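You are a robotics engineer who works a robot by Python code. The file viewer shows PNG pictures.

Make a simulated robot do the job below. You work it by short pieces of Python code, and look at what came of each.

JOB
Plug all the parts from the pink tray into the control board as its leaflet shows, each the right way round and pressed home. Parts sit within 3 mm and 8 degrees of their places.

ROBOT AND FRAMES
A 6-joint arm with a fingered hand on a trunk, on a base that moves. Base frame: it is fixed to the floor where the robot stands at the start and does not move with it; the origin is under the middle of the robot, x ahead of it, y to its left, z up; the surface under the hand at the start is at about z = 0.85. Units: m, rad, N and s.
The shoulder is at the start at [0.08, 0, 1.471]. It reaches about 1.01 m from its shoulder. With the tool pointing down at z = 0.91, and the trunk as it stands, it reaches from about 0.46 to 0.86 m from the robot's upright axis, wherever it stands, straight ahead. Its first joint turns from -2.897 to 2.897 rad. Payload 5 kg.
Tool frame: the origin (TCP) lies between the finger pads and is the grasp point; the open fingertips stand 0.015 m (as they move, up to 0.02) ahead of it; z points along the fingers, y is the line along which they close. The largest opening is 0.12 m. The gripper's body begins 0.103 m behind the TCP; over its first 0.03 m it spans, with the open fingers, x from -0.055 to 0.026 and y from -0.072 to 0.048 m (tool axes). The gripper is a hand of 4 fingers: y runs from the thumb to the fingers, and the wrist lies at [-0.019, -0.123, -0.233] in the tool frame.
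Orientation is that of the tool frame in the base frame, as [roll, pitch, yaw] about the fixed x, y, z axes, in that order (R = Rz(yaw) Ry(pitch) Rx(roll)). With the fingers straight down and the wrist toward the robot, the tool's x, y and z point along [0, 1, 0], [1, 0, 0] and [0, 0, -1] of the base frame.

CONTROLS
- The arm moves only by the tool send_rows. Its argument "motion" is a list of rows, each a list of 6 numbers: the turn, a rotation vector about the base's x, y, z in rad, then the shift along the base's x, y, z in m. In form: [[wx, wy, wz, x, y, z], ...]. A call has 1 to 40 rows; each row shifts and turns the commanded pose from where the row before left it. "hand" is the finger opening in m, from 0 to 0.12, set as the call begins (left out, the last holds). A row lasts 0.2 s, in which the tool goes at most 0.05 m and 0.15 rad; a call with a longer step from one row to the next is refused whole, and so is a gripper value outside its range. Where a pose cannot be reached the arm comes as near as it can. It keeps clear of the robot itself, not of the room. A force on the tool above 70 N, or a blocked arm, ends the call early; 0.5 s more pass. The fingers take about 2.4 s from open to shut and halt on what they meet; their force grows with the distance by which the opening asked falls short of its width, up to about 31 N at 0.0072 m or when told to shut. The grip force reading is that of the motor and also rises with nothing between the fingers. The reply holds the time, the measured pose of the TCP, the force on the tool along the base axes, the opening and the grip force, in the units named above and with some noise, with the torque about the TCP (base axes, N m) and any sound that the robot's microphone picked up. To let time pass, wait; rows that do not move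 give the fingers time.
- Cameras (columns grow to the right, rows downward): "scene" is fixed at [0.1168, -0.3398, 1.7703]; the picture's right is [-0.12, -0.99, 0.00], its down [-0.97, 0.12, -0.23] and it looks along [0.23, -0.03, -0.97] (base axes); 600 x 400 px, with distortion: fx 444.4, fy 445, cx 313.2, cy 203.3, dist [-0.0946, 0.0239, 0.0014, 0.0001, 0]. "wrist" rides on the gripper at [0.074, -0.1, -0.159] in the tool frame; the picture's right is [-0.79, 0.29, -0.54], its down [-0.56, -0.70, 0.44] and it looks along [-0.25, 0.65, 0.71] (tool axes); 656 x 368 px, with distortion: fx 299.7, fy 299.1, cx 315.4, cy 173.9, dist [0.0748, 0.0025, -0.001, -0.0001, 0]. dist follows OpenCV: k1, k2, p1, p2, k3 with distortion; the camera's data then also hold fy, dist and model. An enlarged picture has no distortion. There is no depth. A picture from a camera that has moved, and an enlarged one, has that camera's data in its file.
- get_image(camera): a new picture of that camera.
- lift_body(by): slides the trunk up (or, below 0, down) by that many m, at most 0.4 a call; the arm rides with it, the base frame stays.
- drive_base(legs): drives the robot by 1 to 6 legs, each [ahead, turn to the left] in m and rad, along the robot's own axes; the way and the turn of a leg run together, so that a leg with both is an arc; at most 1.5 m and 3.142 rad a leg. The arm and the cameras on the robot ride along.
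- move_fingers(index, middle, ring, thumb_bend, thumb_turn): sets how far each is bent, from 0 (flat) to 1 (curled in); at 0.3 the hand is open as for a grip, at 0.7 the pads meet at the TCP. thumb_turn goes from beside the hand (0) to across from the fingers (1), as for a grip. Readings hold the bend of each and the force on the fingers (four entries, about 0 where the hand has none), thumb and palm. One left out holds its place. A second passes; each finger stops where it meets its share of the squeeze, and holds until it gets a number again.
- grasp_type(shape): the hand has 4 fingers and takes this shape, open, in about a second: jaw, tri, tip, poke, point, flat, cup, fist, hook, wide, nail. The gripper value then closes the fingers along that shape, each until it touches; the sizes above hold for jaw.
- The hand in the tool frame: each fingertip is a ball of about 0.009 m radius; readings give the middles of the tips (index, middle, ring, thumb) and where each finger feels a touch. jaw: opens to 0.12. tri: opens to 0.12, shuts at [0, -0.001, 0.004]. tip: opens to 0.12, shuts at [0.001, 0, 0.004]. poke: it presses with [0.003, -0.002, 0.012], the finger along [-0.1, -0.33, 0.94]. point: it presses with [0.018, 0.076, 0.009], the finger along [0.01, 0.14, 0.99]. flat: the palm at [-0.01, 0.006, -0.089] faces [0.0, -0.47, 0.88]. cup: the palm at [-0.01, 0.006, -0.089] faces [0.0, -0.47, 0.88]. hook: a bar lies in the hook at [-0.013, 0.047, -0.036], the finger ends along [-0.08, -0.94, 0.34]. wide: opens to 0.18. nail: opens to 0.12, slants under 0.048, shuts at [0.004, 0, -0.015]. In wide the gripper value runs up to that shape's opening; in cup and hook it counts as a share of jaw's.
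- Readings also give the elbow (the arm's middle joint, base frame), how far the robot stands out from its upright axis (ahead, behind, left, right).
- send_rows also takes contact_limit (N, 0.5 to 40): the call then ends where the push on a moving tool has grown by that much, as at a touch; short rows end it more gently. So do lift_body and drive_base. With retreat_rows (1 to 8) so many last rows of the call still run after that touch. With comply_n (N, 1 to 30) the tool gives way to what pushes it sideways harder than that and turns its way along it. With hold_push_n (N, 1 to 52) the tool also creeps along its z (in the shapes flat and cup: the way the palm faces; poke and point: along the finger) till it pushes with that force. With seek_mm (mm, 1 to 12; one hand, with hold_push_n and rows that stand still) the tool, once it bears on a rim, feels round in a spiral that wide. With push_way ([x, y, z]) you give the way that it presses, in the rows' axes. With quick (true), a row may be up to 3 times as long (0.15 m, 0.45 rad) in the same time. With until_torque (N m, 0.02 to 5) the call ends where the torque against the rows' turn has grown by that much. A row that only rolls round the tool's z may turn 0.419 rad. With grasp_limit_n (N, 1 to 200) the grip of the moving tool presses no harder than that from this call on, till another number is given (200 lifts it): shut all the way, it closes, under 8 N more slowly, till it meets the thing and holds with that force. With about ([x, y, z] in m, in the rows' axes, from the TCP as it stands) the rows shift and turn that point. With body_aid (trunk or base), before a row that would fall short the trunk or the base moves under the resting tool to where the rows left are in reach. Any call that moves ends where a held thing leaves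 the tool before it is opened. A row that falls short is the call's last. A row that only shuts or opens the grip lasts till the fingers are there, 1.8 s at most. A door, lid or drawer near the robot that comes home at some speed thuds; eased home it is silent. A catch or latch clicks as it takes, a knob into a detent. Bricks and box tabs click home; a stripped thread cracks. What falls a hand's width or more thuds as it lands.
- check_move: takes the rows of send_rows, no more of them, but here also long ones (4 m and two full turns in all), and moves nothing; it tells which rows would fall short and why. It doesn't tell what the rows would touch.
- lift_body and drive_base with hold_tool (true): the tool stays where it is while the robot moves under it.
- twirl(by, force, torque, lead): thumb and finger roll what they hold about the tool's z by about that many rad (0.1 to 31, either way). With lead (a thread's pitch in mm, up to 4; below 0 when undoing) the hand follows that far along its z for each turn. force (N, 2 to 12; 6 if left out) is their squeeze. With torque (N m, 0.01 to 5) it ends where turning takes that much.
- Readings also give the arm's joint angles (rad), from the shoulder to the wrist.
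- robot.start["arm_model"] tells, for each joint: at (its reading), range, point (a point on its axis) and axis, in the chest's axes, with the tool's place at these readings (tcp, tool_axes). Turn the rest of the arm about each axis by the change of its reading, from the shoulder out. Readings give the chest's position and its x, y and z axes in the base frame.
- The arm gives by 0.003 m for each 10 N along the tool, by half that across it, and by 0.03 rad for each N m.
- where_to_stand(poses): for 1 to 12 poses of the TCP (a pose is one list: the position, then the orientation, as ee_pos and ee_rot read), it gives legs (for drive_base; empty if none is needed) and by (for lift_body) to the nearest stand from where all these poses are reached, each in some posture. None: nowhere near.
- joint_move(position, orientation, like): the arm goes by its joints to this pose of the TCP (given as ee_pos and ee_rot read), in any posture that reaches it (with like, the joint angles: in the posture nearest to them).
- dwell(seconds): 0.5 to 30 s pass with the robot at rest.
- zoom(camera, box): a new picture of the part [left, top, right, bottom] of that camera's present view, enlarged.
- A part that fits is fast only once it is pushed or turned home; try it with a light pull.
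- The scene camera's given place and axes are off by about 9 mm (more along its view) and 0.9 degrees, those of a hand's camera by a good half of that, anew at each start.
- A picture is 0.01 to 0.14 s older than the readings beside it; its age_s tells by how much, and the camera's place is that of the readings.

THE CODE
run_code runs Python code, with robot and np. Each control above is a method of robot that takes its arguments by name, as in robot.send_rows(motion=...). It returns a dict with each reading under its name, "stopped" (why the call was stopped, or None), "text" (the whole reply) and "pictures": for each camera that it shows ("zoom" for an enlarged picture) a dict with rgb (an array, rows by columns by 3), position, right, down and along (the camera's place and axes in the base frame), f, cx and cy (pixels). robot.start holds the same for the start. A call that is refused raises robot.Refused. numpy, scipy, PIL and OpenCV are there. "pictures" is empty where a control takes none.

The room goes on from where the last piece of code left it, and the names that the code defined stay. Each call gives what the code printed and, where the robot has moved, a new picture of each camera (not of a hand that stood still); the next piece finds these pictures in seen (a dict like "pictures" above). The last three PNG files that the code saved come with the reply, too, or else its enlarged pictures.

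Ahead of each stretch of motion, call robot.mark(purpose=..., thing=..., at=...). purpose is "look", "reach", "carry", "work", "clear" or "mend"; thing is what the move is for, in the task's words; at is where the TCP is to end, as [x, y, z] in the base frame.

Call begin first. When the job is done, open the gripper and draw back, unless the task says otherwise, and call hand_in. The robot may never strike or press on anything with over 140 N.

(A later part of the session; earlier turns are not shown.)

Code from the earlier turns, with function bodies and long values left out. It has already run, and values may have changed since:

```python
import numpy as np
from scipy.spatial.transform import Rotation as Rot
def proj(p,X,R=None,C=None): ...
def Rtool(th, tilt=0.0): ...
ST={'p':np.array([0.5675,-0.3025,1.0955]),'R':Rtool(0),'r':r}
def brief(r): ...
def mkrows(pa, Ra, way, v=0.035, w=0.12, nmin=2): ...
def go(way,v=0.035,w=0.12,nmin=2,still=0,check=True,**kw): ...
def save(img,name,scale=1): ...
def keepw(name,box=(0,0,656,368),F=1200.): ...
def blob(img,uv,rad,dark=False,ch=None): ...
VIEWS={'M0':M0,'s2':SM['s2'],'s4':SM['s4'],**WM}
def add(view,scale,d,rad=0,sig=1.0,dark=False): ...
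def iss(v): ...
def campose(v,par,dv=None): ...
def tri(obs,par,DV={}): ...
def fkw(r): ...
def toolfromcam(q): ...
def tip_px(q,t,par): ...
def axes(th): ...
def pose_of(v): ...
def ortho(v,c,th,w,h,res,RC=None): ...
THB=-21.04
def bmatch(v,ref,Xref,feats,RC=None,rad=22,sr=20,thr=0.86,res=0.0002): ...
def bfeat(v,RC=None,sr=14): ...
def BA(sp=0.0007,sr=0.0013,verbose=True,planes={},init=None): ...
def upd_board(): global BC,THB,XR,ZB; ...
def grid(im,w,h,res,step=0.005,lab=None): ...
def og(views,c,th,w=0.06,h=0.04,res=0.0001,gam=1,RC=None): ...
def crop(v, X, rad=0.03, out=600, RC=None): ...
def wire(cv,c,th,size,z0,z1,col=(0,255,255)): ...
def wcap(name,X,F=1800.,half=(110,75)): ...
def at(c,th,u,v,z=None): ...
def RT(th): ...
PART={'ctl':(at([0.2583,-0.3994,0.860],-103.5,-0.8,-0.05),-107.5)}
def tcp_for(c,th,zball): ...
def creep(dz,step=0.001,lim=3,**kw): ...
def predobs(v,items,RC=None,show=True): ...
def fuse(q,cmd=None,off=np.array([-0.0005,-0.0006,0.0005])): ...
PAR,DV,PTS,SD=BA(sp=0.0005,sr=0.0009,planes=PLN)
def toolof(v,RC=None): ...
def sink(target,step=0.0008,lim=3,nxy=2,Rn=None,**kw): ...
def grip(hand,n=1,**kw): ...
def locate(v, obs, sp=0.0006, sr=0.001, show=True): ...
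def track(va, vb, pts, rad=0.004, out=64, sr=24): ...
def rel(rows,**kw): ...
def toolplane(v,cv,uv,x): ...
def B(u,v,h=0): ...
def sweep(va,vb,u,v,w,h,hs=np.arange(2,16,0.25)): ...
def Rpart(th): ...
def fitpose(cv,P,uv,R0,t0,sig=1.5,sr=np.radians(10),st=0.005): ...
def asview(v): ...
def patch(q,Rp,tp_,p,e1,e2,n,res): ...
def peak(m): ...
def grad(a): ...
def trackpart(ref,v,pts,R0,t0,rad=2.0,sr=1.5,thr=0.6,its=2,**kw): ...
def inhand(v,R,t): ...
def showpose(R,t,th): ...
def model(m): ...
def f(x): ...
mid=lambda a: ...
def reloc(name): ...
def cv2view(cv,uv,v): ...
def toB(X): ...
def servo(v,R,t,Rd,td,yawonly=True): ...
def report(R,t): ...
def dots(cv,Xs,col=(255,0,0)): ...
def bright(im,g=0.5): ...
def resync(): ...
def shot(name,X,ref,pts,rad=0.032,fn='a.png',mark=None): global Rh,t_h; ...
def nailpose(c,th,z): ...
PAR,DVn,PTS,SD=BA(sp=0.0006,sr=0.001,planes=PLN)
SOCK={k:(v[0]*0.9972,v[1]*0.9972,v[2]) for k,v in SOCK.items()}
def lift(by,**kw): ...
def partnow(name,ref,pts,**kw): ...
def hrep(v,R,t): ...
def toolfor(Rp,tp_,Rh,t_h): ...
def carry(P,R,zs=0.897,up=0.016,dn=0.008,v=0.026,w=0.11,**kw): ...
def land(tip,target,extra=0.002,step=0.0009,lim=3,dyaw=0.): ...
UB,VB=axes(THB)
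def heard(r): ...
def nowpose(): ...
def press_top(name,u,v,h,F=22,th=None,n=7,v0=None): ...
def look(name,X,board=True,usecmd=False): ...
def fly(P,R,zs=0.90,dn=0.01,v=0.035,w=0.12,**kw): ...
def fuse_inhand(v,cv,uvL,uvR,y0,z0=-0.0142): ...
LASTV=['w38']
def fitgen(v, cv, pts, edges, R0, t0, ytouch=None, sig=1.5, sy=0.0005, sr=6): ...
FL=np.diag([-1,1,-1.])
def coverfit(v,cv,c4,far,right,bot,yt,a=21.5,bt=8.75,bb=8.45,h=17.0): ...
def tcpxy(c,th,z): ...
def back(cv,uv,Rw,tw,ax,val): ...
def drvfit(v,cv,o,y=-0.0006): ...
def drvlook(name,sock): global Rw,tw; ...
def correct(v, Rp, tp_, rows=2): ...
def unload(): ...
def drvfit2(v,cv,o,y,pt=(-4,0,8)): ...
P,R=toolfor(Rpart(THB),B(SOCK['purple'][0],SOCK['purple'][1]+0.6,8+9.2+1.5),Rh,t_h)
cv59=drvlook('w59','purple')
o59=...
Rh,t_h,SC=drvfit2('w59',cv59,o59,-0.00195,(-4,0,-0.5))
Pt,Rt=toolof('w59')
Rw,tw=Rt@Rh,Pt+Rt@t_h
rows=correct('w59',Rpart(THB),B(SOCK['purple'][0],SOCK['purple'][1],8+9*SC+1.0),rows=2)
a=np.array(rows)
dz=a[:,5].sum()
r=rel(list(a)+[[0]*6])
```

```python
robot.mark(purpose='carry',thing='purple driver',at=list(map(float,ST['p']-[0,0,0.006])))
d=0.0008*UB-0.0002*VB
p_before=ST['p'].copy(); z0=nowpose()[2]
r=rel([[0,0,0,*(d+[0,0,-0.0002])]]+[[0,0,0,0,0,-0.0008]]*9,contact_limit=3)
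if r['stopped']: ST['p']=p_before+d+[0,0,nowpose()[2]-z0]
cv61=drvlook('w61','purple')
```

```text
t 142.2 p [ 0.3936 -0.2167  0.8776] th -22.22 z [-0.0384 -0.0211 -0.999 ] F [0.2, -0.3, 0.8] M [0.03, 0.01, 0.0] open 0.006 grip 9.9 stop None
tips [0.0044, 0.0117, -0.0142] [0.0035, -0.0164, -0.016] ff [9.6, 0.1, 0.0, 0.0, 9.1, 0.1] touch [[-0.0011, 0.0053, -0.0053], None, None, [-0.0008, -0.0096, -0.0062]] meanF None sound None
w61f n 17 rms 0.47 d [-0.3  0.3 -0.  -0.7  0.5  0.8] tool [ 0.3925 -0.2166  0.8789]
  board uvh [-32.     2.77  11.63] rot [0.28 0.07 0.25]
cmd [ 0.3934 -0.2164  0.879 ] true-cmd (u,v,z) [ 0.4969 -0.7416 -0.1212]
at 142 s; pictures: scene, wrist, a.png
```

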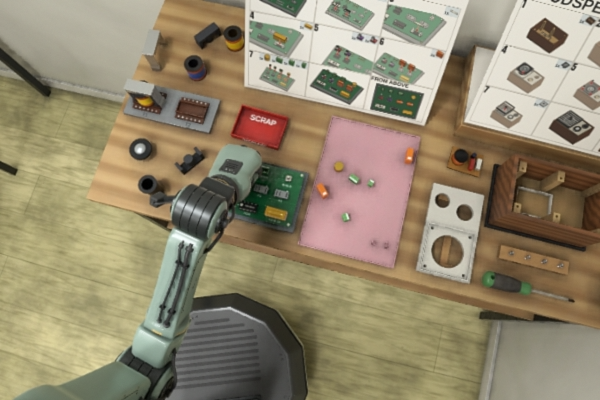

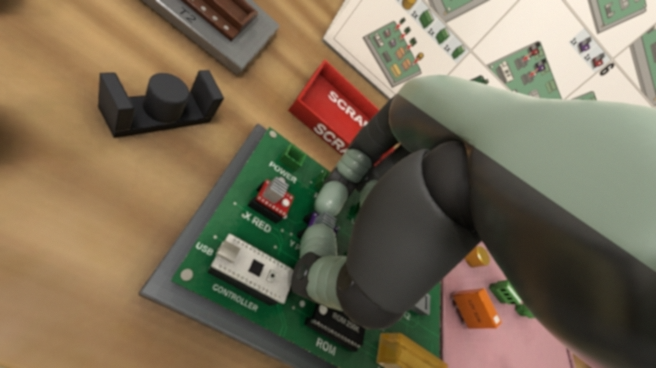

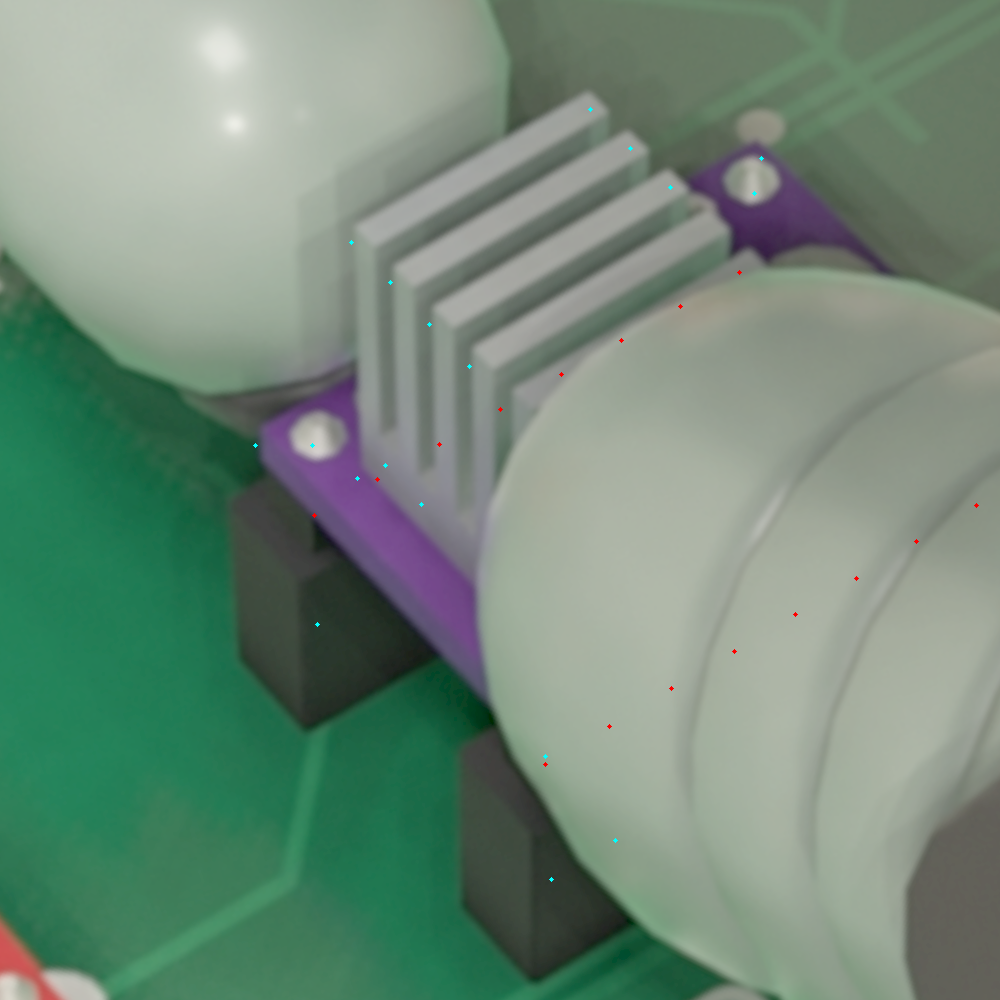

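```python
robot.mark(purpose='work',thing='purple driver',at=list(map(float,ST['p']-[0,0,0.001])))
r=rel([[0]*6]*6,hold_push_n=16,push_way=[0,0,-1]); heard(r)
cv62=drvlook('w62','purple')
```

```text
t 143.6 p [ 0.3936 -0.2166  0.8749] th -22.21 z [-0.0349 -0.0257 -0.9991] F [0.2, 0.9, 15.6] M [0.01, 0.06, -0.01] open 0.0093 grip 10.3 stop None
tips [0.0048, 0.0109, -0.0151] [0.0035, -0.0164, -0.016] ff [13.5, 0.0, 0.1, 0.0, 15.6, 0.0] touch [[0.0002, 0.0052, -0.0086], None, None, [-0.0008, -0.0098, -0.0067]] meanF [-0.14, 0.79, 12.38] sound None
HEARD: heard: snap
w62f n 17 rms 0.47 d [-0.1  0.1 -0.  -0.4  0.   0.8] tool [ 0.3929 -0.2168  0.8763]
  board uvh [-31.96   3.23   9.09] rot [ 0.6  -0.15  0.22]
cmd [ 0.3934 -0.2164  0.879 ] true-cmd (u,v,z) [ 0.5607 -0.2509 -2.6655]
at 144 s; pictures: scene, wrist, a.png
```

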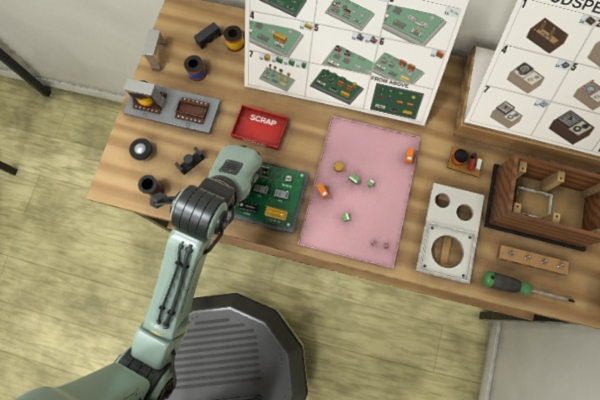

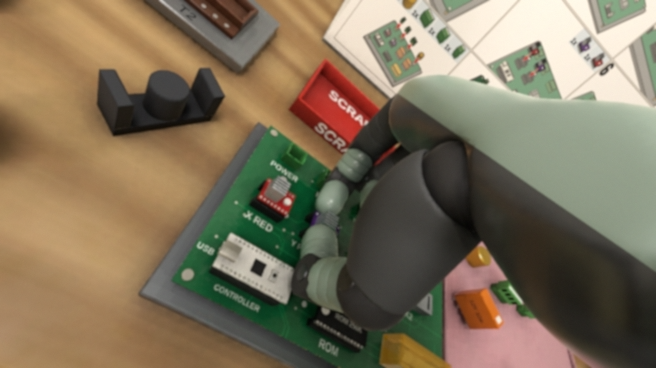

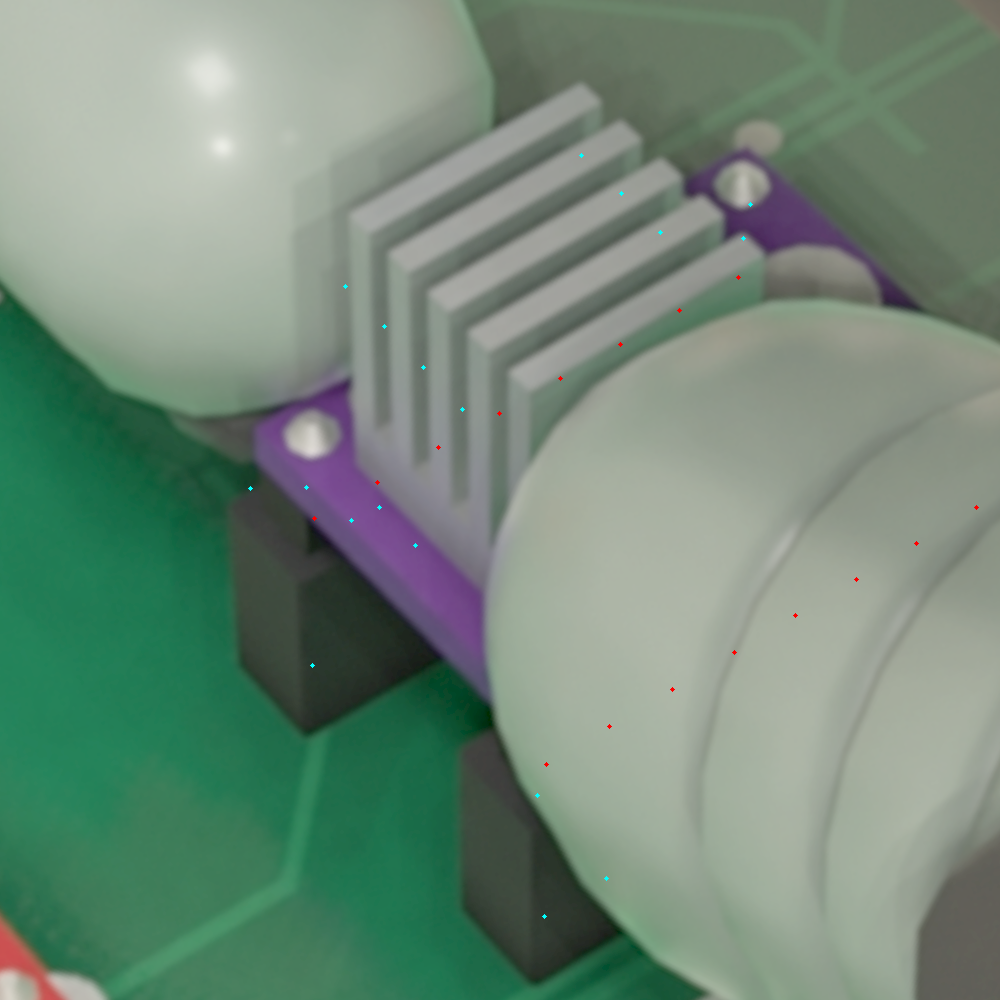

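```python
def vis(X,names=None):
    out=[]
    for k,q in VIEWS.items():
        try:
            R,C=pose_of(k)
        except Exception as e: continue
        uv=proj(q,np.array(X),R,C); H,W=q['rgb'].shape[:2]
        if 20<uv[0]<W-20 and 20<uv[1]<H-20 and (np.array(X)-C)@R[:,2]>0.02: out.append(k)
    return out
for nm,X in [('K1',B(15,3,7)),('K2',B(60,3,7)),('shaft',B(65,42,10)),('MOT',B(8,44,9)),('PEN',B(-35,44,9)),('POW',B(-70,44,9))]: print(nm,[k+('*' if k in DV else '') for k in vis(X)])
save(np.vstack([og(['s46','w2'],B(37,3,7.5),THB,0.09,0.036,0.00012),og(['M0','w3'],B(37,3,7.5),THB,0.09,0.036,0.00012)]),'a.png')
```

```text
K1 ['M0', 's2', 's4', 'w2*', 'w3*', 'w13f*', 'w14f*', 'w15f*', 'w16f*', 'w17f*', 'w18f*', 'w19f*', 'w20f*', 'w21f*', 'w22f*', 'w23f*', 's24', 'w29*', 'w29f*', 'w30*', 'w30f*', 'w31*', 'w31f*', 'w32*', 'w32f*', 'w33*', 'w33f*', 'w38f*', 'w39f*', 'w43f*', 'w44f*', 'w45f*', 'w46f', 's46', 'w50f*', 'w51f*', 'w52f*', 'w53f*', 'w54f*', 'w55f*', 'w56f*', 'w59*', 'w59f*', 'w60*', 'w60f*', 'w61*', 'w61f*', 'w62*', 'w62f*']
K2 ['M0', 's2', 's4', 'w2*', 'w3*', 'w13f*', 'w14f*', 'w15f*', 'w16f*', 'w17f*', 'w18f*', 'w19f*', 'w20f*', 'w21f*', 'w22f*', 'w23f*', 's24', 'w29*', 'w29f*', 'w30*', 'w30f*', 'w31f*', 'w32*', 'w32f*', 'w33*', 'w33f*', 'w38*', 'w38f*', 'w39*', 'w39f*', 'w40', 'w43*', 'w43f*', 'w44*', 'w44f*', 'w45*', 'w45f*', 'w46f', 's46', 'w50f*', 'w51f*', 'w52f*', 'w53f*', 'w54f*', 'w55f*', 'w56f*', 'w59f*', 'w60f*', 'w61f*', 'w62f*']
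shaft ['M0', 's2', 's4', 'w2*', 'w3*', 'w13f*', 'w14f*', 'w15f*', 'w16f*', 'w17f*', 'w18f*', 'w19f*', 'w20f*', 'w21f*', 'w22f*', 'w23f*', 's24', 'w29f*', 'w30f*', 'w31f*', 'w32f*', 'w33f*', 'w38f*', 'w39f*', 'w43f*', 'w44f*', 'w45f*', 'w46f', 's46', 'w50f*', 'w51f*', 'w52f*', 'w53f*', 'w54f*', 'w55f*', 'w56f*', 'w59f*', 'w60f*', 'w61f*', 'w62f*']
MOT ['M0', 's2', 's4', 'w2*', 'w3*', 'w13f*', 'w14f*', 'w15f*', 'w16f*', 'w17f*', 'w18f*', 'w19f*', 'w20f*', 'w21f*', 'w22f*', 'w23f*', 's24', 'w29f*', 'w30f*', 'w31f*', 'w32f*', 'w33f*', 'w38f*', 'w39f*', 'w43f*', 'w44f*', 'w45f*', 'w46f', 's46', 'w50f*', 'w51f*', 'w52f*', 'w53f*', 'w54f*', 'w55f*', 'w56f*', 'w59*', 'w59f*', 'w60*', 'w60f*', 'w61*', 'w61f*', 'w62*', 'w62f*']
PEN ['M0', 's2', 's4', 'w2*', 'w13f*', 'w14f*', 'w15f*', 'w16f*', 'w17f*', 'w18f*', 'w19f*', 'w20f*', 'w21f*', 'w22f*', 'w23f*', 's24', 'w29f*', 'w30f*', 'w31f*', 'w32f*', 'w33f*', 'w38f*', 'w39f*', 'w43f*', 'w44f*', 'w45f*', 'w46f', 's46', 'w50*', 'w50f*', 'w51*', 'w51f*', 'w52*', 'w52f*', 'w53*', 'w53f*', 'w54*', 'w54f*', 'w55*', 'w55f*', 'w56*', 'w56f*', 'w59*', 'w59f*', 'w60*', 'w60f*', 'w61*', 'w61f*', 'w62*', 'w62f*']
POW ['M0', 's2', 's4', 'w2*', 'w13f*', 'w14f*', 'w15f*', 'w16f*', 'w17f*', 'w18f*', 'w19f*', 'w20f*', 'w21f*', 'w22f*', 'w23f*', 's24', 'w29f*', 'w30f*', 'w31f*', 'w32f*', 'w33f*', 'w38f*', 'w39f*', 'w43f*', 'w44f*', 'w45f*', 'w46f', 's46', 'w50*', 'w50f*', 'w51*', 'w51f*', 'w52*', 'w52f*', 'w53*', 'w53f*', 'w54*', 'w54f*', 'w55*', 'w55f*', 'w56*', 'w56f*', 'w59f*', 'w60f*', 'w61f*', 'w62f*']
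at 144 s; pictures: a.png
```

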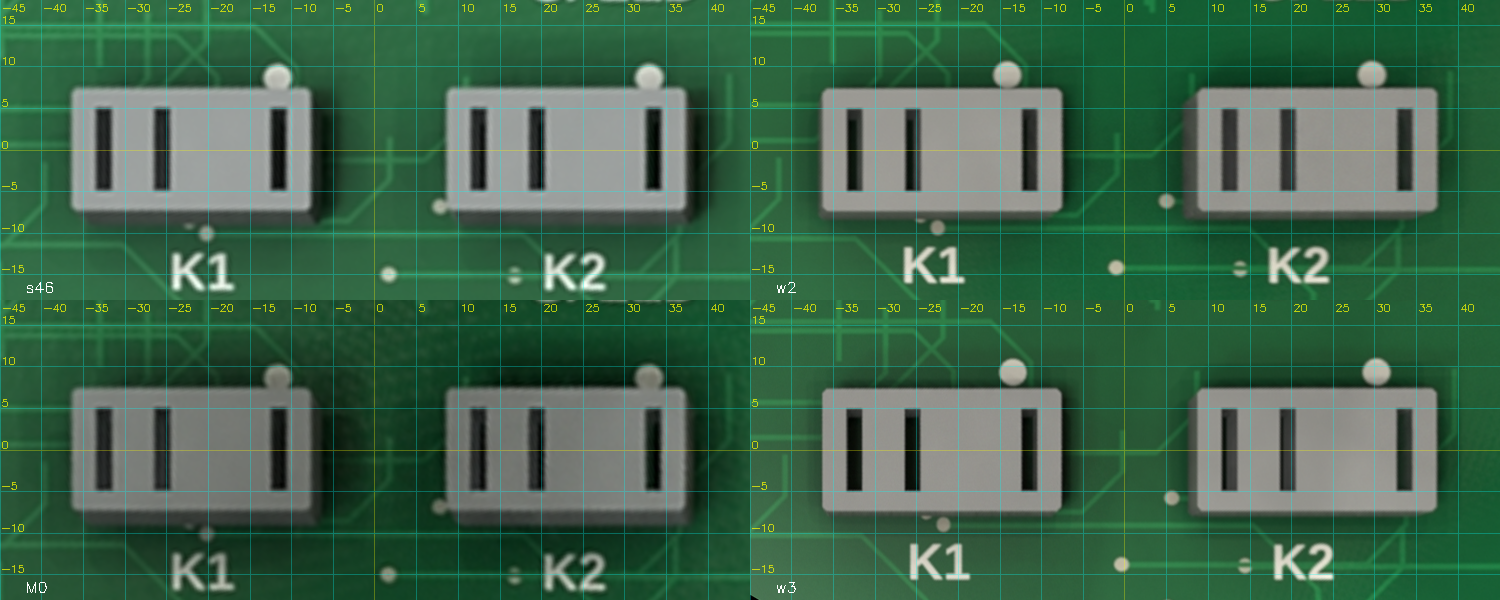

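```python
SOCK['K1']=(15.05,3.05,7.5); SOCK['K2']=(60.05,3.05,7.5)
for k in ('rel1','rel2'): print(k,PART[k],PTS[k],[n+('*' if n in DV else '') for n in vis(PART[k][0])])
c1,th1=PART['rel1']; c2,th2=PART['rel2']
save(np.vstack([og(['s39','w62f','w47f'],c1,th1,0.045,0.03,0.0001),og(['s39','M0','w4'],c2,th2,0.045,0.03,0.0001)]),'a.png')
save(np.hstack([bright(crop(v,c1-[0,0,0.015],0.03,500)['rgb'],0.7) for v in ['w62f','w47f','w4']]),'b.png')
```

```text
rel1 (array([ 0.3549, -0.3884,  0.885 ]), -66.8) [ 0.3466 -0.3919  0.8851] ['M0', 's2', 's4', 'w2*', 'w3*', 'w4*', 'w4h*', 'w5f*', 'w7f*', 'w12f*', 'w13f*', 'w14f*', 'w15f*', 'w16f*', 'w21f*', 'w22f*', 'w23f*', 'w29f*', 'w30f*', 'w31f*', 'w32f*', 'w33f*', 'w34f', 'w38f*', 'w39f*', 's39', 'w40', 'w41f*', 'w43f*', 'w44f*', 'w45f*', 'w46f', 'w47f', 'w50f*', 'w51f*', 'w52f*', 'w53f*', 'w54f*', 'w55f*', 'w56f*', 'w59f*', 'w60f*', 'w61f*', 'w62f*']
rel2 (array([ 0.4104, -0.5843,  0.885 ]), -107.7) [ 0.402  -0.5814  0.8851] ['M0', 's2', 's4', 'w2*', 'w3*', 'w4*', 'w34f', 'w38f*', 'w39f*', 's39', 'w41f*', 'w43f*', 'w44f*', 'w45f*', 'w46f', 'w47f']
at 144 s; pictures: a.png, b.png
```

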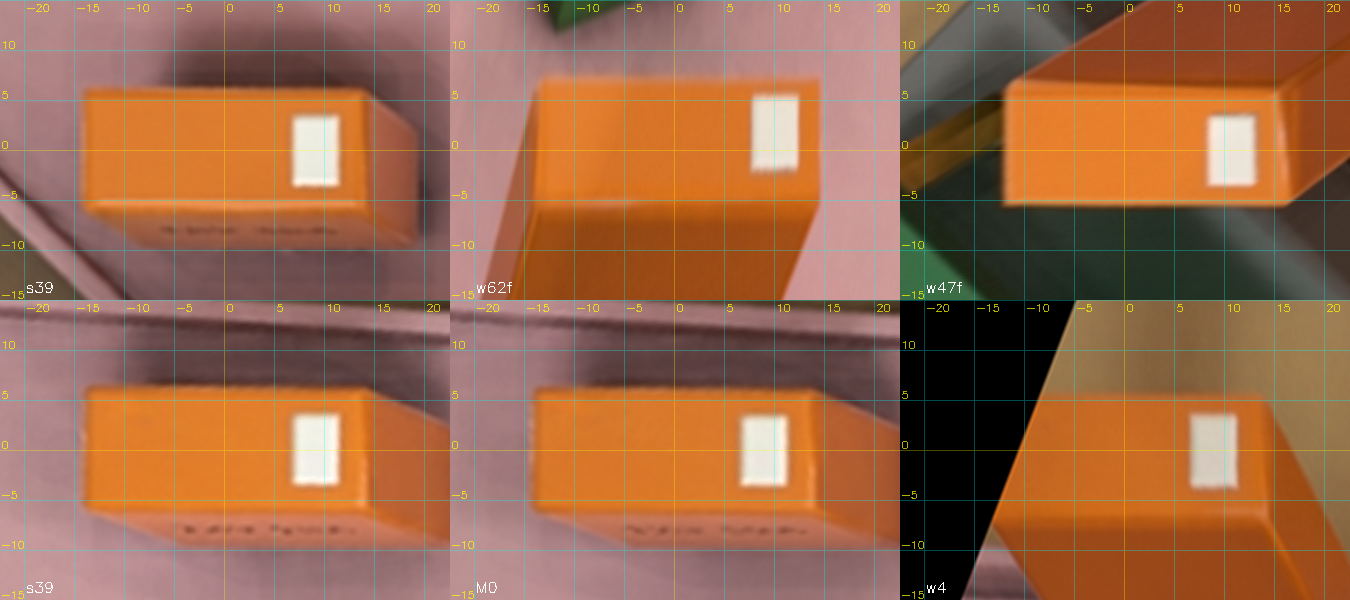

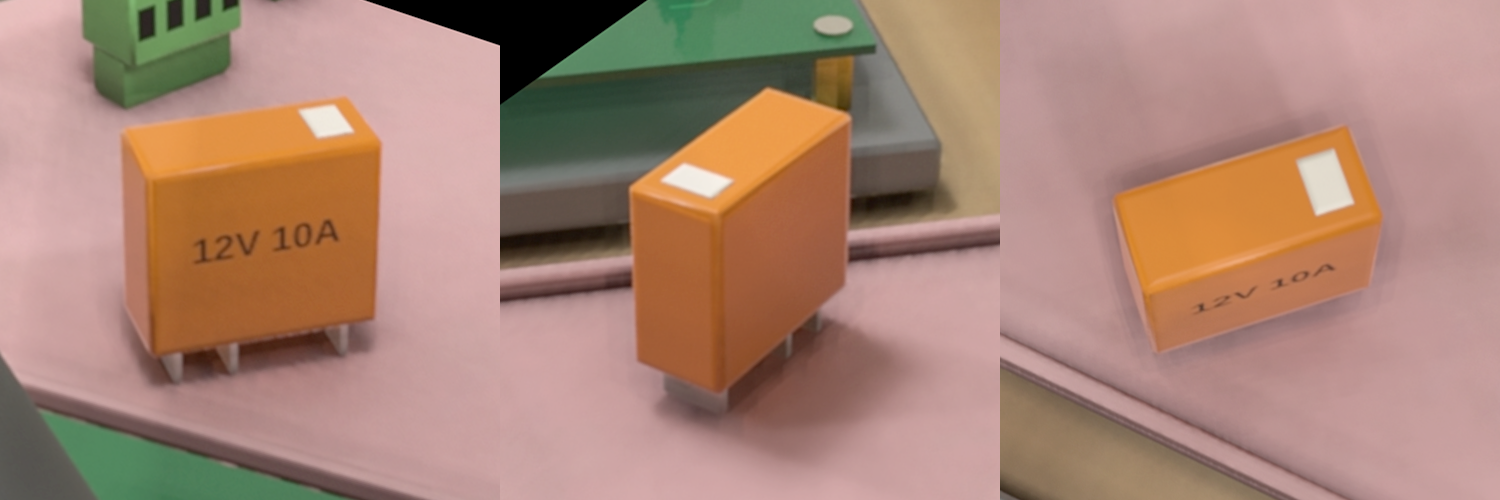

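```python
def pinchpose(c,th,z,dyaw=-4,tilt=0,mid=(0.0046,-0.0006)):
    R=Rtool(th+dyaw,tilt); p=np.r_[c[:2],z]-R@np.array([mid[0],mid[1],-0.0155]); return p,R
print(Rtool(0,3)[:,2])
c1=at(PART['rel1'][0],th1,0.5,0.2); 
tl=3 if Rtool(0,3)[0,2]>0 else -3
Pg,Rg=pinchpose(c1,th1,0.8785,tilt=tl); print(Pg)
robot.mark(purpose='clear',thing='purple driver',at=list(map(float,ST['p']+[0,0,0.02])))
unload()
r=rel([[0,0,0,0,0,0.0005],[0,0,0,0,0,0.005],[0,0,0,0,0,0.010]],hand=0.022)
robot.mark(purpose='reach',thing='first relay',at=list(map(float,Pg)))
r=fly(Pg,Rg,zs=0.903,dn=0.022,v=0.03)
q=wcap('w63',c1-[0,0,0.012],half=(75,60)); fuse(q)
REL=dict(tNL=(-14.25,-6.25,0),tFL=(-14.25,6.25,0),tNR=(14.25,-6.25,0),tFR=(14.25,6.25,0),bNL=(-14.25,-6.25,-25.5),bFL=(-14.25,6.25,-25.5),bNR=(14.25,-6.25,-25.5),k1N=(-10.5,-4.5,-30.5),k1F=(-10.5,4.5,-30.5),k2N=(-3.5,-4.5,-30.5),k3N=(10.5,-4.5,-30.5))
cv63=crop('w63',c1-[0,0,0.012],0.03,1000); cv63['rgb']=bright(cv63['rgb'],0.7)
dots(cv63,[c1+Rpart(th1)@np.array(p)*1e-3 for p in REL.values()],(0,255,255)); save(cv63['rgb'],'a.png'); print(r['fingertips'],r.get('touch'),r['finger forces'])
```

```text
[-0.0523  0.     -0.9986]
[ 0.3506 -0.3916  0.8631]
t 144.0 p [ 0.3924 -0.2179  0.8759] th -22.28 z [-0.0428 -0.0214 -0.9989] F [-1.1, 2.2, 3.3] M [0.01, 0.04, -0.03] open 0.0071 grip 9.8 stop None
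tips [0.0048, 0.0119, -0.0141] [0.0035, -0.0164, -0.016] ff [9.4, 0.0, 0.0, 0.0, 11.7, 0.0] touch [[-0.0009, 0.0052, -0.0072], None, None, [-0.0004, -0.0103, -0.0069]] meanF None sound None
t 146.3 p [ 0.3927 -0.2177  0.8899] th -22.17 z [-0.0428 -0.0214 -0.9989] F [0.5, -0.6, -0.3] M [0.01, 0.02, 0.0] open 0.0231 grip 0.0 stop None
tips [0.0043, 0.0216, -0.0148] [0.0027, -0.0212, -0.0174] ff [0.0, 0.0, 0.1, 0.0, 0.1, 0.1] touch None meanF None sound None
t 148.7 p [ 0.3499 -0.3935  0.861 ] th -71.08 z [ 0.0126 -0.0491 -0.9987] F [-0.2, -0.5, 0.0] M [-0.02, 0.03, 0.02] open 0.0231 grip 0.2 stop None
[[0.0043, 0.0216, -0.0148], [-0.0108, -0.0043, -0.0559], [-0.0328, -0.0092, -0.0646], [0.0027, -0.0212, -0.0174]] None [0.1, 0.1, 0.0, 0.1, 0.1, 0.0]
at 149 s; pictures: scene, wrist, a.png
```

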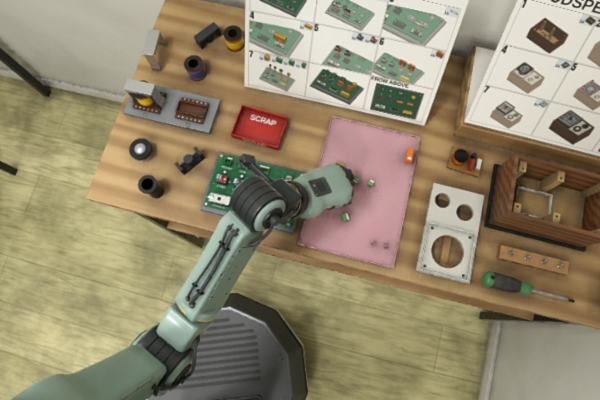

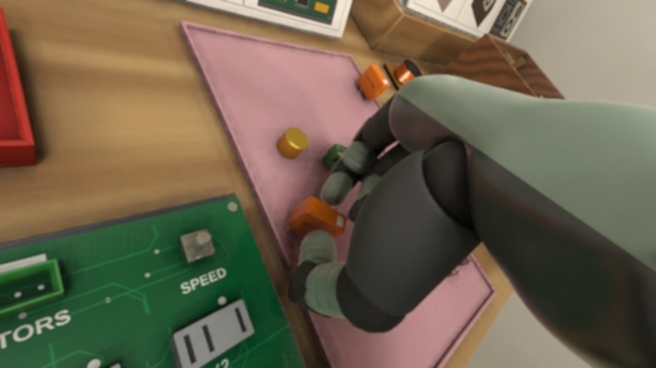

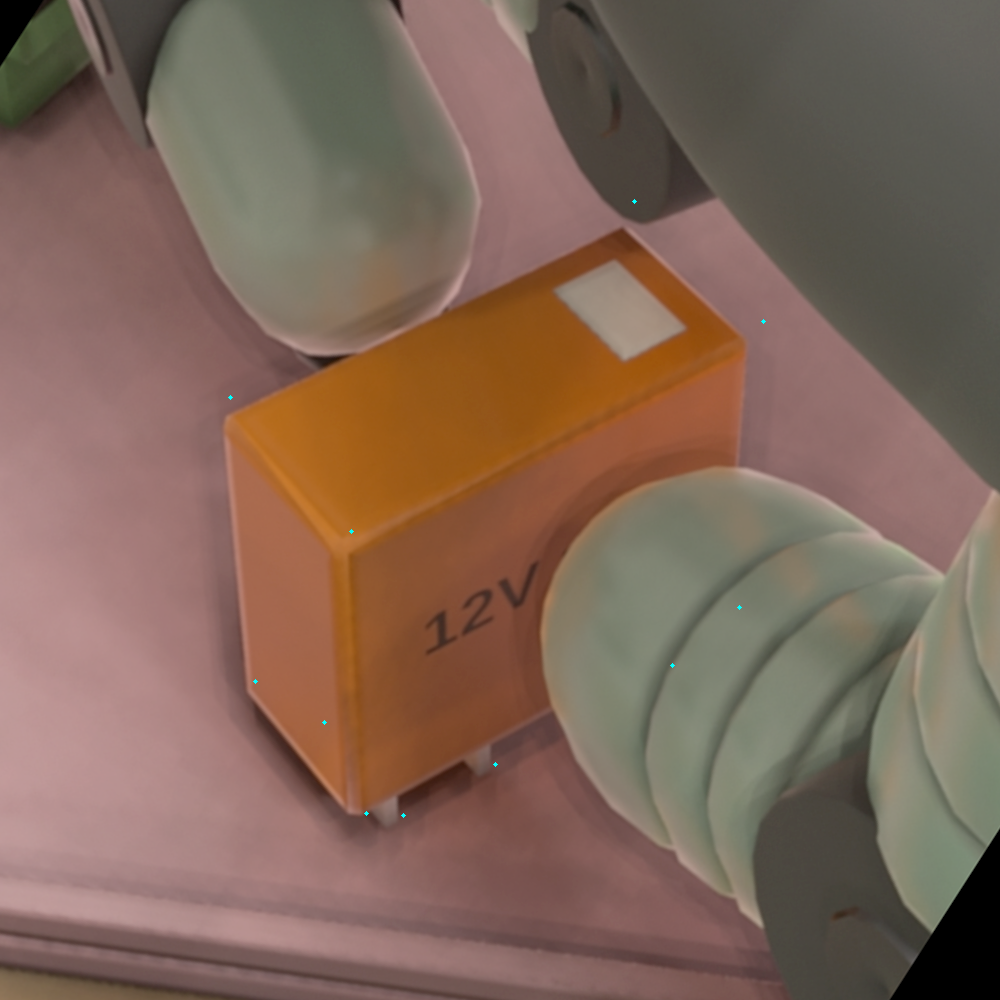

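```python
REL.update(mFL=(6.8,3.5,0.1),mFR=(11.4,3.5,0.1),mNR=(11.4,-3.5,0.1),mNL=(6.8,-3.5,0.1))
for k in ('tNL','tFL','tNR','tFR','bNL','bFL','bNR'): a=REL[k]; REL[k]=(np.sign(a[0])*14.0,np.sign(a[1])*6.0,-0.2 if a[2]==0 else -25.2)
o63=dict(mFL=(555,291),mFR=(616,260),mNR=(686,328),mNL=(625,361),tFL=(225,420),tFR=(625,227),tNR=(746,347),tNL=(347,549),bFL=(248,692),bNL=(356,815),k1N=(392,826),k2N=(485,774))
def genfit(M,v,cv,o,y=None,pt=(0,0,-8),t0=(0.004,0,-0.022),edges=[]):
    R_,t_=fitgen(v,cv,[(np.array(M[k]),uv) for k,uv in o.items()],edges,FL,np.array(t0),sig=2,sr=15)
    if y is None: return R_,t_,1
    Pt,Rt=toolof(v); C=Rt.T@(cv['position']-Pt); h=R_@np.array(pt)*1e-3+t_
    s=(y-C[1])/(h[1]-C[1]); print('scale',s,'t',C+s*(t_-C)); return R_,C+s*(t_-C),s
R_,t_,_=genfit(REL,'w63',cv63,o63)
Pt,Rt=toolof('w63'); print(Pt+Rt@t_,np.degrees(Rot.from_matrix(Rt@R_).as_euler('xyz')),(R_@[0,0,-0.007]+t_)*1e3)
```

```text
res [-1.4  0.7 -0.5  0.6  0.4  1.2 -0.8  0.9  2.2 -1.2 -0.1 -1.7  1.1 -2.9 -0.5  0.2  1.1 -1.   0.2  1.6 -0.2  0.  -0.8  0.3] -0.1 
 inhand t [  6.2   -1.41 -22.29] rot [-1.89  0.4   4.51] sd [0.26 0.24 0.27] [0.2  0.31 0.41]
[ 0.355  -0.3884  0.8839] [   1.0498   -0.0045 -156.5841] [  6.2359  -1.6443 -15.2909]
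at 149 s; pictures: none, as the robot has not moved
```

```python
r=grip(0.0,grasp_limit_n=15)
assert r['touch'][0] is not None and r['touch'][3] is not None
robot.mark(purpose='carry',thing='first relay',at=list(map(float,B(15,3,12))))
r=rel([[0,0,0,0,0,0.004],[0,0,0,0,0,0.008],[0,0,0,0,0,0.010],[0,0,0,0,0,0.006]])
X=c1+[0,0,0.028-0.014]
q=wcap('w64',X,half=(75,60)); fuse(q)
cv64=crop('w64',X,0.026,1000); save(bright(cv64['rgb'],0.6),'a.png')
```

```text
t 150.2 p [ 0.3501 -0.3934  0.8611] th -70.97 z [ 0.0143 -0.0507 -0.9986] F [-0.2, 0.2, 0.1] M [0.02, 0.02, 0.02] open 0.0083 grip 15.1 stop None
tips [0.0059, 0.0108, -0.0152] [0.0032, -0.0144, -0.0168] ff [11.5, 0.0, 0.0, 0.0, 11.5, 0.0] touch [[0.002, 0.0056, -0.0116], None, None, [0.0016, -0.0082, -0.0126]]
t 151.4 p [ 0.351  -0.3912  0.8912] th -71.02 z [ 0.0127 -0.0523 -0.9986] F [0.8, -0.4, -0.1] M [0.01, 0.02, -0.03] open 0.008 grip 15.2 stop None
tips [0.0059, 0.0108, -0.0152] [0.0032, -0.0144, -0.0168] ff [11.5, 0.0, 0.0, 0.0, 11.5, 0.0] touch [[0.0013, 0.0055, -0.0121], None, None, [0.002, -0.0079, -0.0123]] meanF None sound None
at 151 s; pictures: scene, wrist, a.png
```

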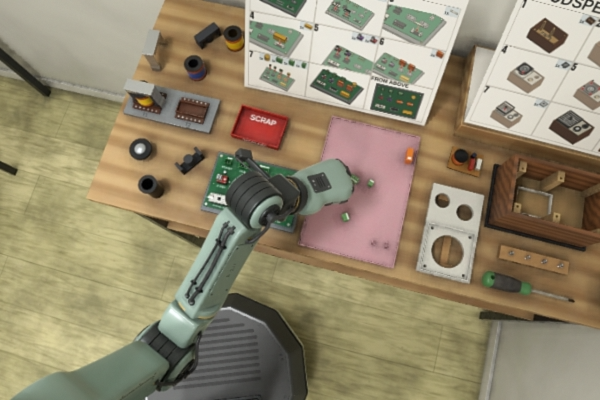

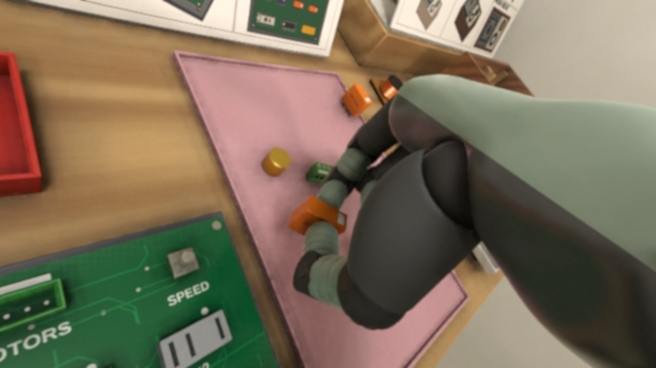

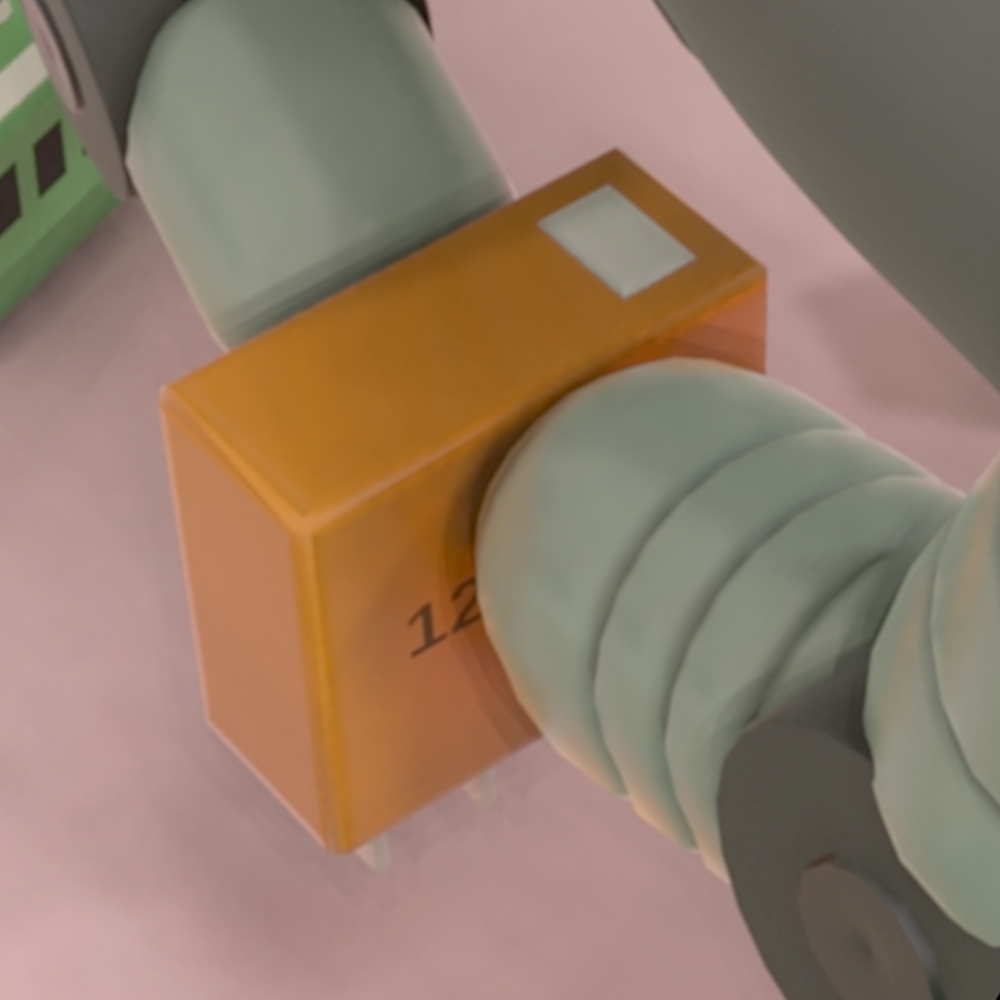

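```python
o64=dict(mFL=(538,224),mFR=(609,184),mNR=(696,258),mNL=(623,298),tFL=(161,391),tFR=(617,148),tNR=(767,270),tNL=(309,527),bFL=(207,720),bNL=(343,853),k1N=(383,868),k2N=(488,806))
Rh,t_h,SC=genfit(REL,'w64',cv64,o64,y=-0.0008,pt=(0,0,-10))
def rellook(name,sock):
    global Rw,tw
    S=SOCK[sock]; X=B(S[0],S[1],20); look(name,X)
    cv=crop(name,B(S[0]-2,S[1],21),0.028,1000); cv['rgb']=bright(cv['rgb'],0.6)
    dots(cv,[B(S[0]+a,S[1]+b,S[2]) for a in (-10.5,-3.5,10.5) for b in (-4.5,4.5)]+[B(S[0]+a,S[1]+b,S[2]) for a in (-14.2,14.2) for b in (-7.3,7.3)])
    Pt,Rt=toolof(name); Rw,tw=Rt@Rh,Pt+Rt@t_h; report(Rw,tw); print('  tip',toB(tw+Rw@[0,0,-0.0305*SC])-S)
    dots(cv,[tw+Rw@np.array(p)*SC*1e-3 for p in REL.values()],(0,255,255)); save(cv['rgb'],'a.png'); LASTV[0]=name
    print('cmd',ST['p'],'true-cmd (u,v,z)',Rpart(THB).T@(Pt-ST['p'])*1e3); r=ST['r']; print(r['fingertips'][0],r['fingertips'][3],r.get('touch'),r['finger forces'])
    return cv
S=SOCK['K1']
P,R=toolfor(Rpart(THB),B(S[0]-0.5,S[1]+0.6,S[2]+30.5*SC+3.0),Rh,t_h); print(P,R[:,2])
r=carry(P,R,zs=0.902,dn=0.006)
cv65=rellook('w65','K1')
```

```text
res [-1.   0.5 -0.7  1.  -0.3  0.6  0.   0.9  2.2 -2.3 -0.1 -2.2  0.4 -1.1 -0.1  0.3  1.  -0.8 -1.2  2.4  0.2  0.6  0.1 -0.6] -0.1 
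 inhand t [  6.17  -0.24 -22.43] rot [-4.85 -0.38  6.61] sd [0.23 0.2  0.23] [0.18 0.27 0.35]
scale 1.0026075163510908 t [ 0.006   0.     -0.0221]
[ 0.3733 -0.2667  0.8919] [ 0.0796 -0.0291 -0.9964]
t 154.1 p [ 0.3718 -0.2686  0.8914] th -28.15 z [ 0.0825 -0.0248 -0.9963] F [-1.4, -0.5, 0.9] M [0.01, 0.0, -0.01] open 0.008 grip 15.3 stop None
w65f n 29 rms 0.39 d [ 0.3  0.3 -0.4 -0.2  0.6  1.2] tool [ 0.3714 -0.2673  0.8925]
  board uvh [15.81  2.1  41.76] rot [ 0.01  0.26 -0.21]
  tip [ 0.6233 -0.9383  3.6815]
cmd [ 0.3733 -0.2667  0.8919] true-cmd (u,v,z) [ 1.1654 -1.562   0.6553]
[0.0059, 0.0108, -0.0152] [0.0032, -0.0144, -0.0168] [[0.0029, 0.0052, -0.0118], None, None, [0.0019, -0.0083, -0.0128]] [11.6, 0.0, 0.0, 0.1, 11.6, 0.1]
at 154 s; pictures: scene, wrist, a.png
```

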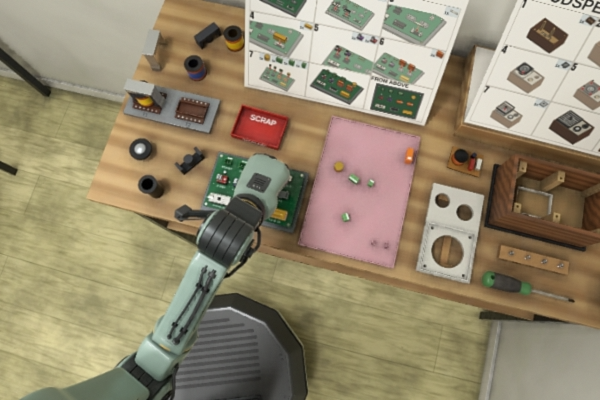

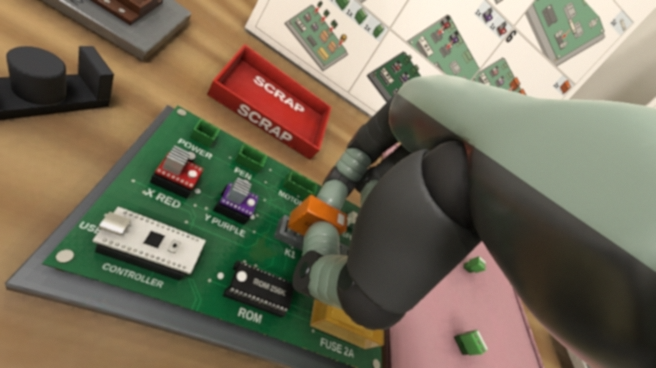

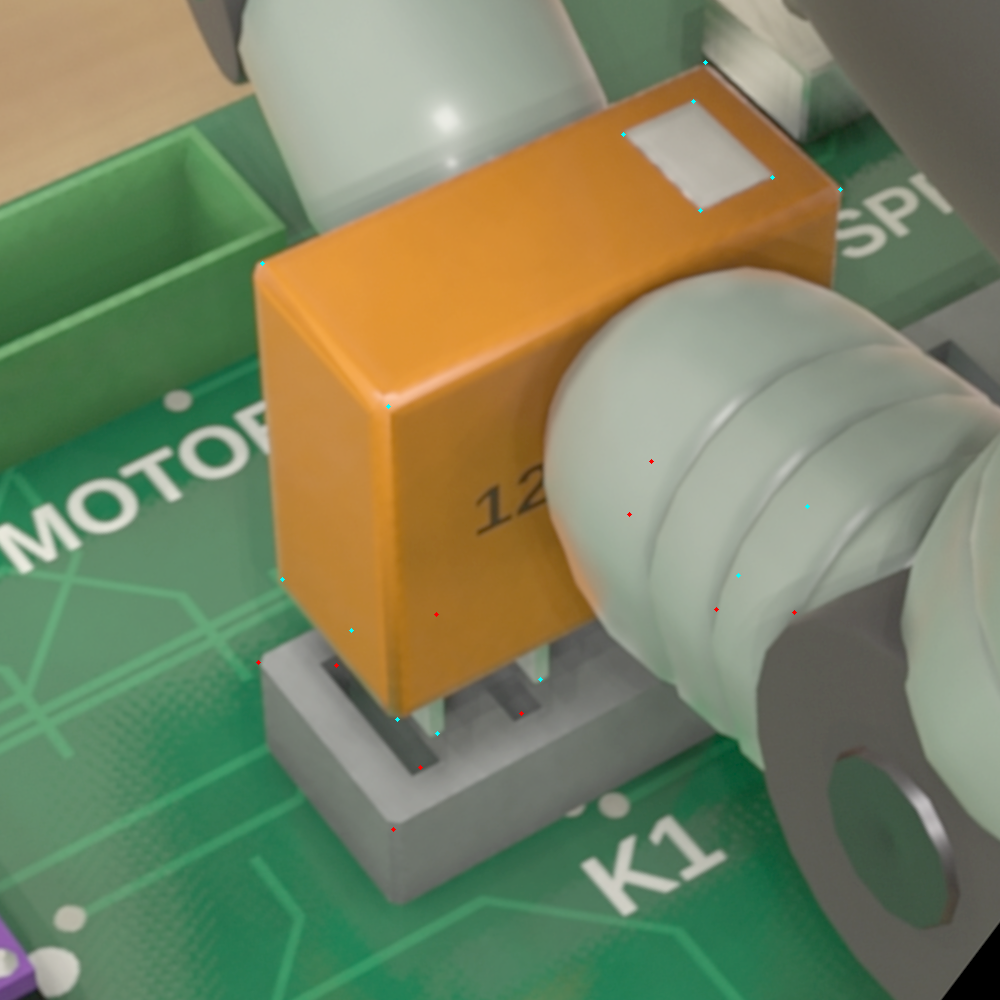

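```python
def insert(du,dv,h,depth,step=0.0009,lim=3):
    d=(du*UB+dv*VB)*1e-3; p_before=ST['p'].copy(); z0=nowpose()[2]
    h1=max(h-1.2,0.4)*1e-3; n=int(round((h*1e-3-h1+depth*1e-3)/step))
    r=rel([[0,0,0,*(d*0.7+[0,0,-h1/2])],[0,0,0,*(d*0.3+[0,0,-h1/2])]]+[[0,0,0,0,0,-step]]*n,contact_limit=lim)
    if r['stopped']: ST['p']=p_before+d+[0,0,nowpose()[2]-z0]
    heard(r); return r
r=insert(-0.6,0.6,3.7,6.0)
cv66=rellook('w66','K1')
```

```text
t 155.9 p [ 0.3732 -0.2677  0.8864] th -28.15 z [ 0.0825 -0.0248 -0.9963] F [0.4, 0.1, 1.9] M [0.01, -0.03, 0.02] open 0.0079 grip 14.4 stop stopped in row 7: the force on the tool changed by as much as was asked; the commanded pose now lies on the row's line, as far along as the tool got
tips [0.0059, 0.0108, -0.0152] [0.0032, -0.0144, -0.0168] ff [12.2, 0.0, 0.0, 0.1, 12.5, 0.1] touch [[0.0025, 0.0056, -0.0122], None, None, [0.0019, -0.008, -0.0132]] meanF None sound None
HEARD: None
w66f n 29 rms 0.39 d [ 0.2  0.4  0.1 -0.5  0.5  1.5] tool [ 0.3726 -0.2673  0.8882]
  board uvh [15.44  3.23 37.46] rot [-0.01  0.27 -0.21]
  tip [ 0.2463  0.1769 -0.6181]
cmd [ 0.3741 -0.2664  0.8874] true-cmd (u,v,z) [ 1.3906 -1.0436  0.8108]
[0.0059, 0.0108, -0.0152] [0.0032, -0.0144, -0.0168] [[0.0025, 0.0056, -0.0122], None, None, [0.0019, -0.008, -0.0132]] [12.2, 0.0, 0.0, 0.1, 12.5, 0.1]
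at 156 s; pictures: scene, wrist, a.png
```

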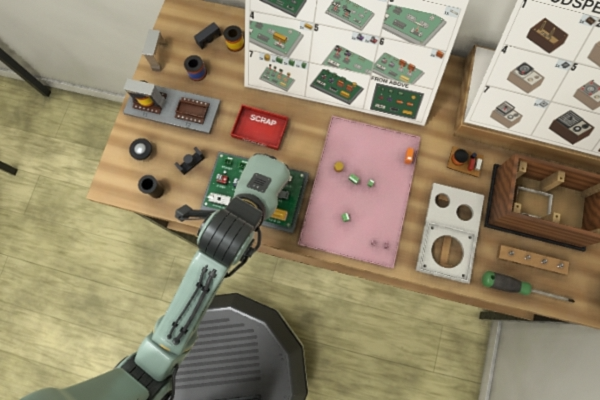

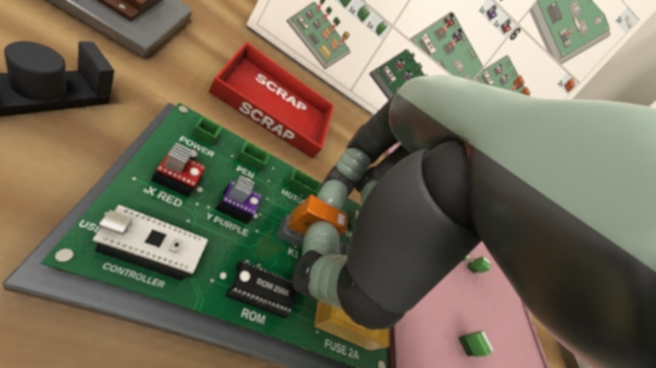

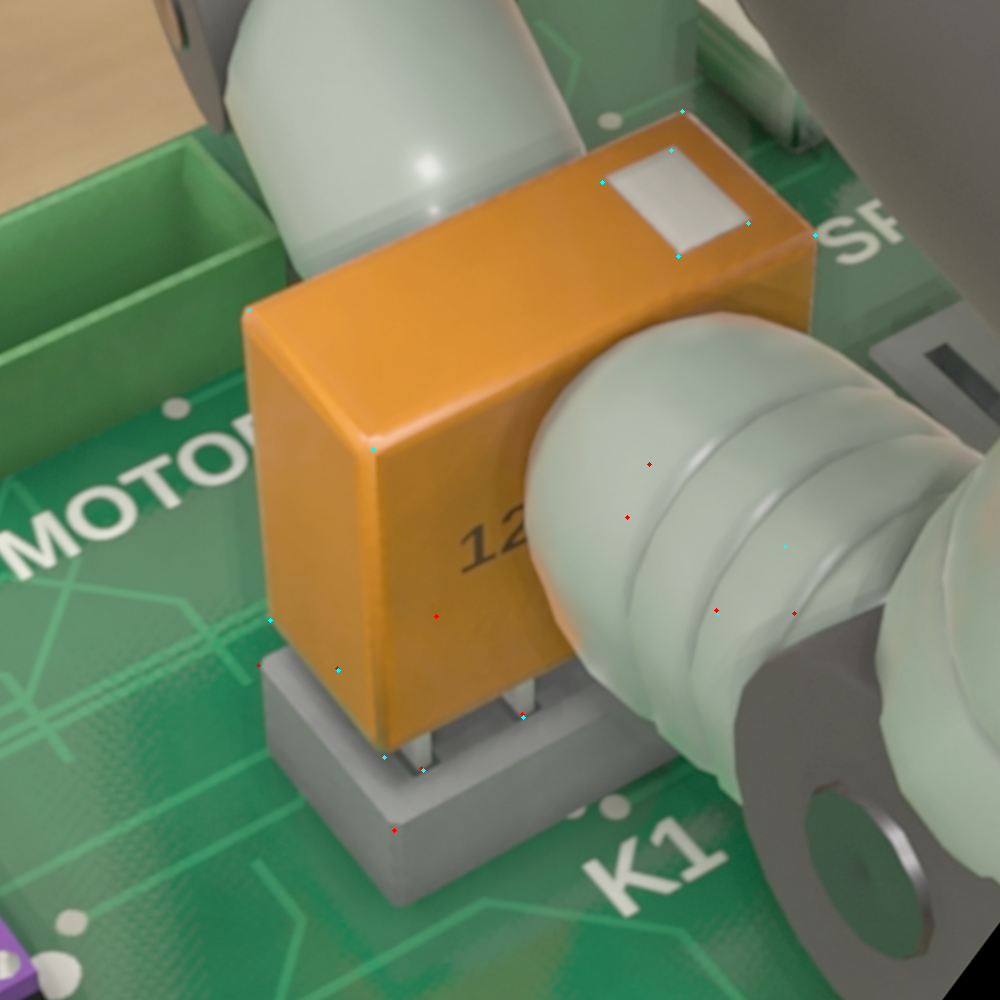

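```python
X=B(8,-1,8)
q=wcap('w66z',X,F=3000.,half=(22,18)); 
for k in ('position','right','down','along'): q[k]=VIEWS['w66'][k]
DV['w66z']=DV['w66']
cv=crop('w66z',X,0.009,900); save(bright(cv['rgb'],0.6),'a.png')
cv=crop('w65',X,0.009,900); save(bright(cv['rgb'],0.6),'b.png')
```

```text
at 156 s; pictures: a.png, b.png
```

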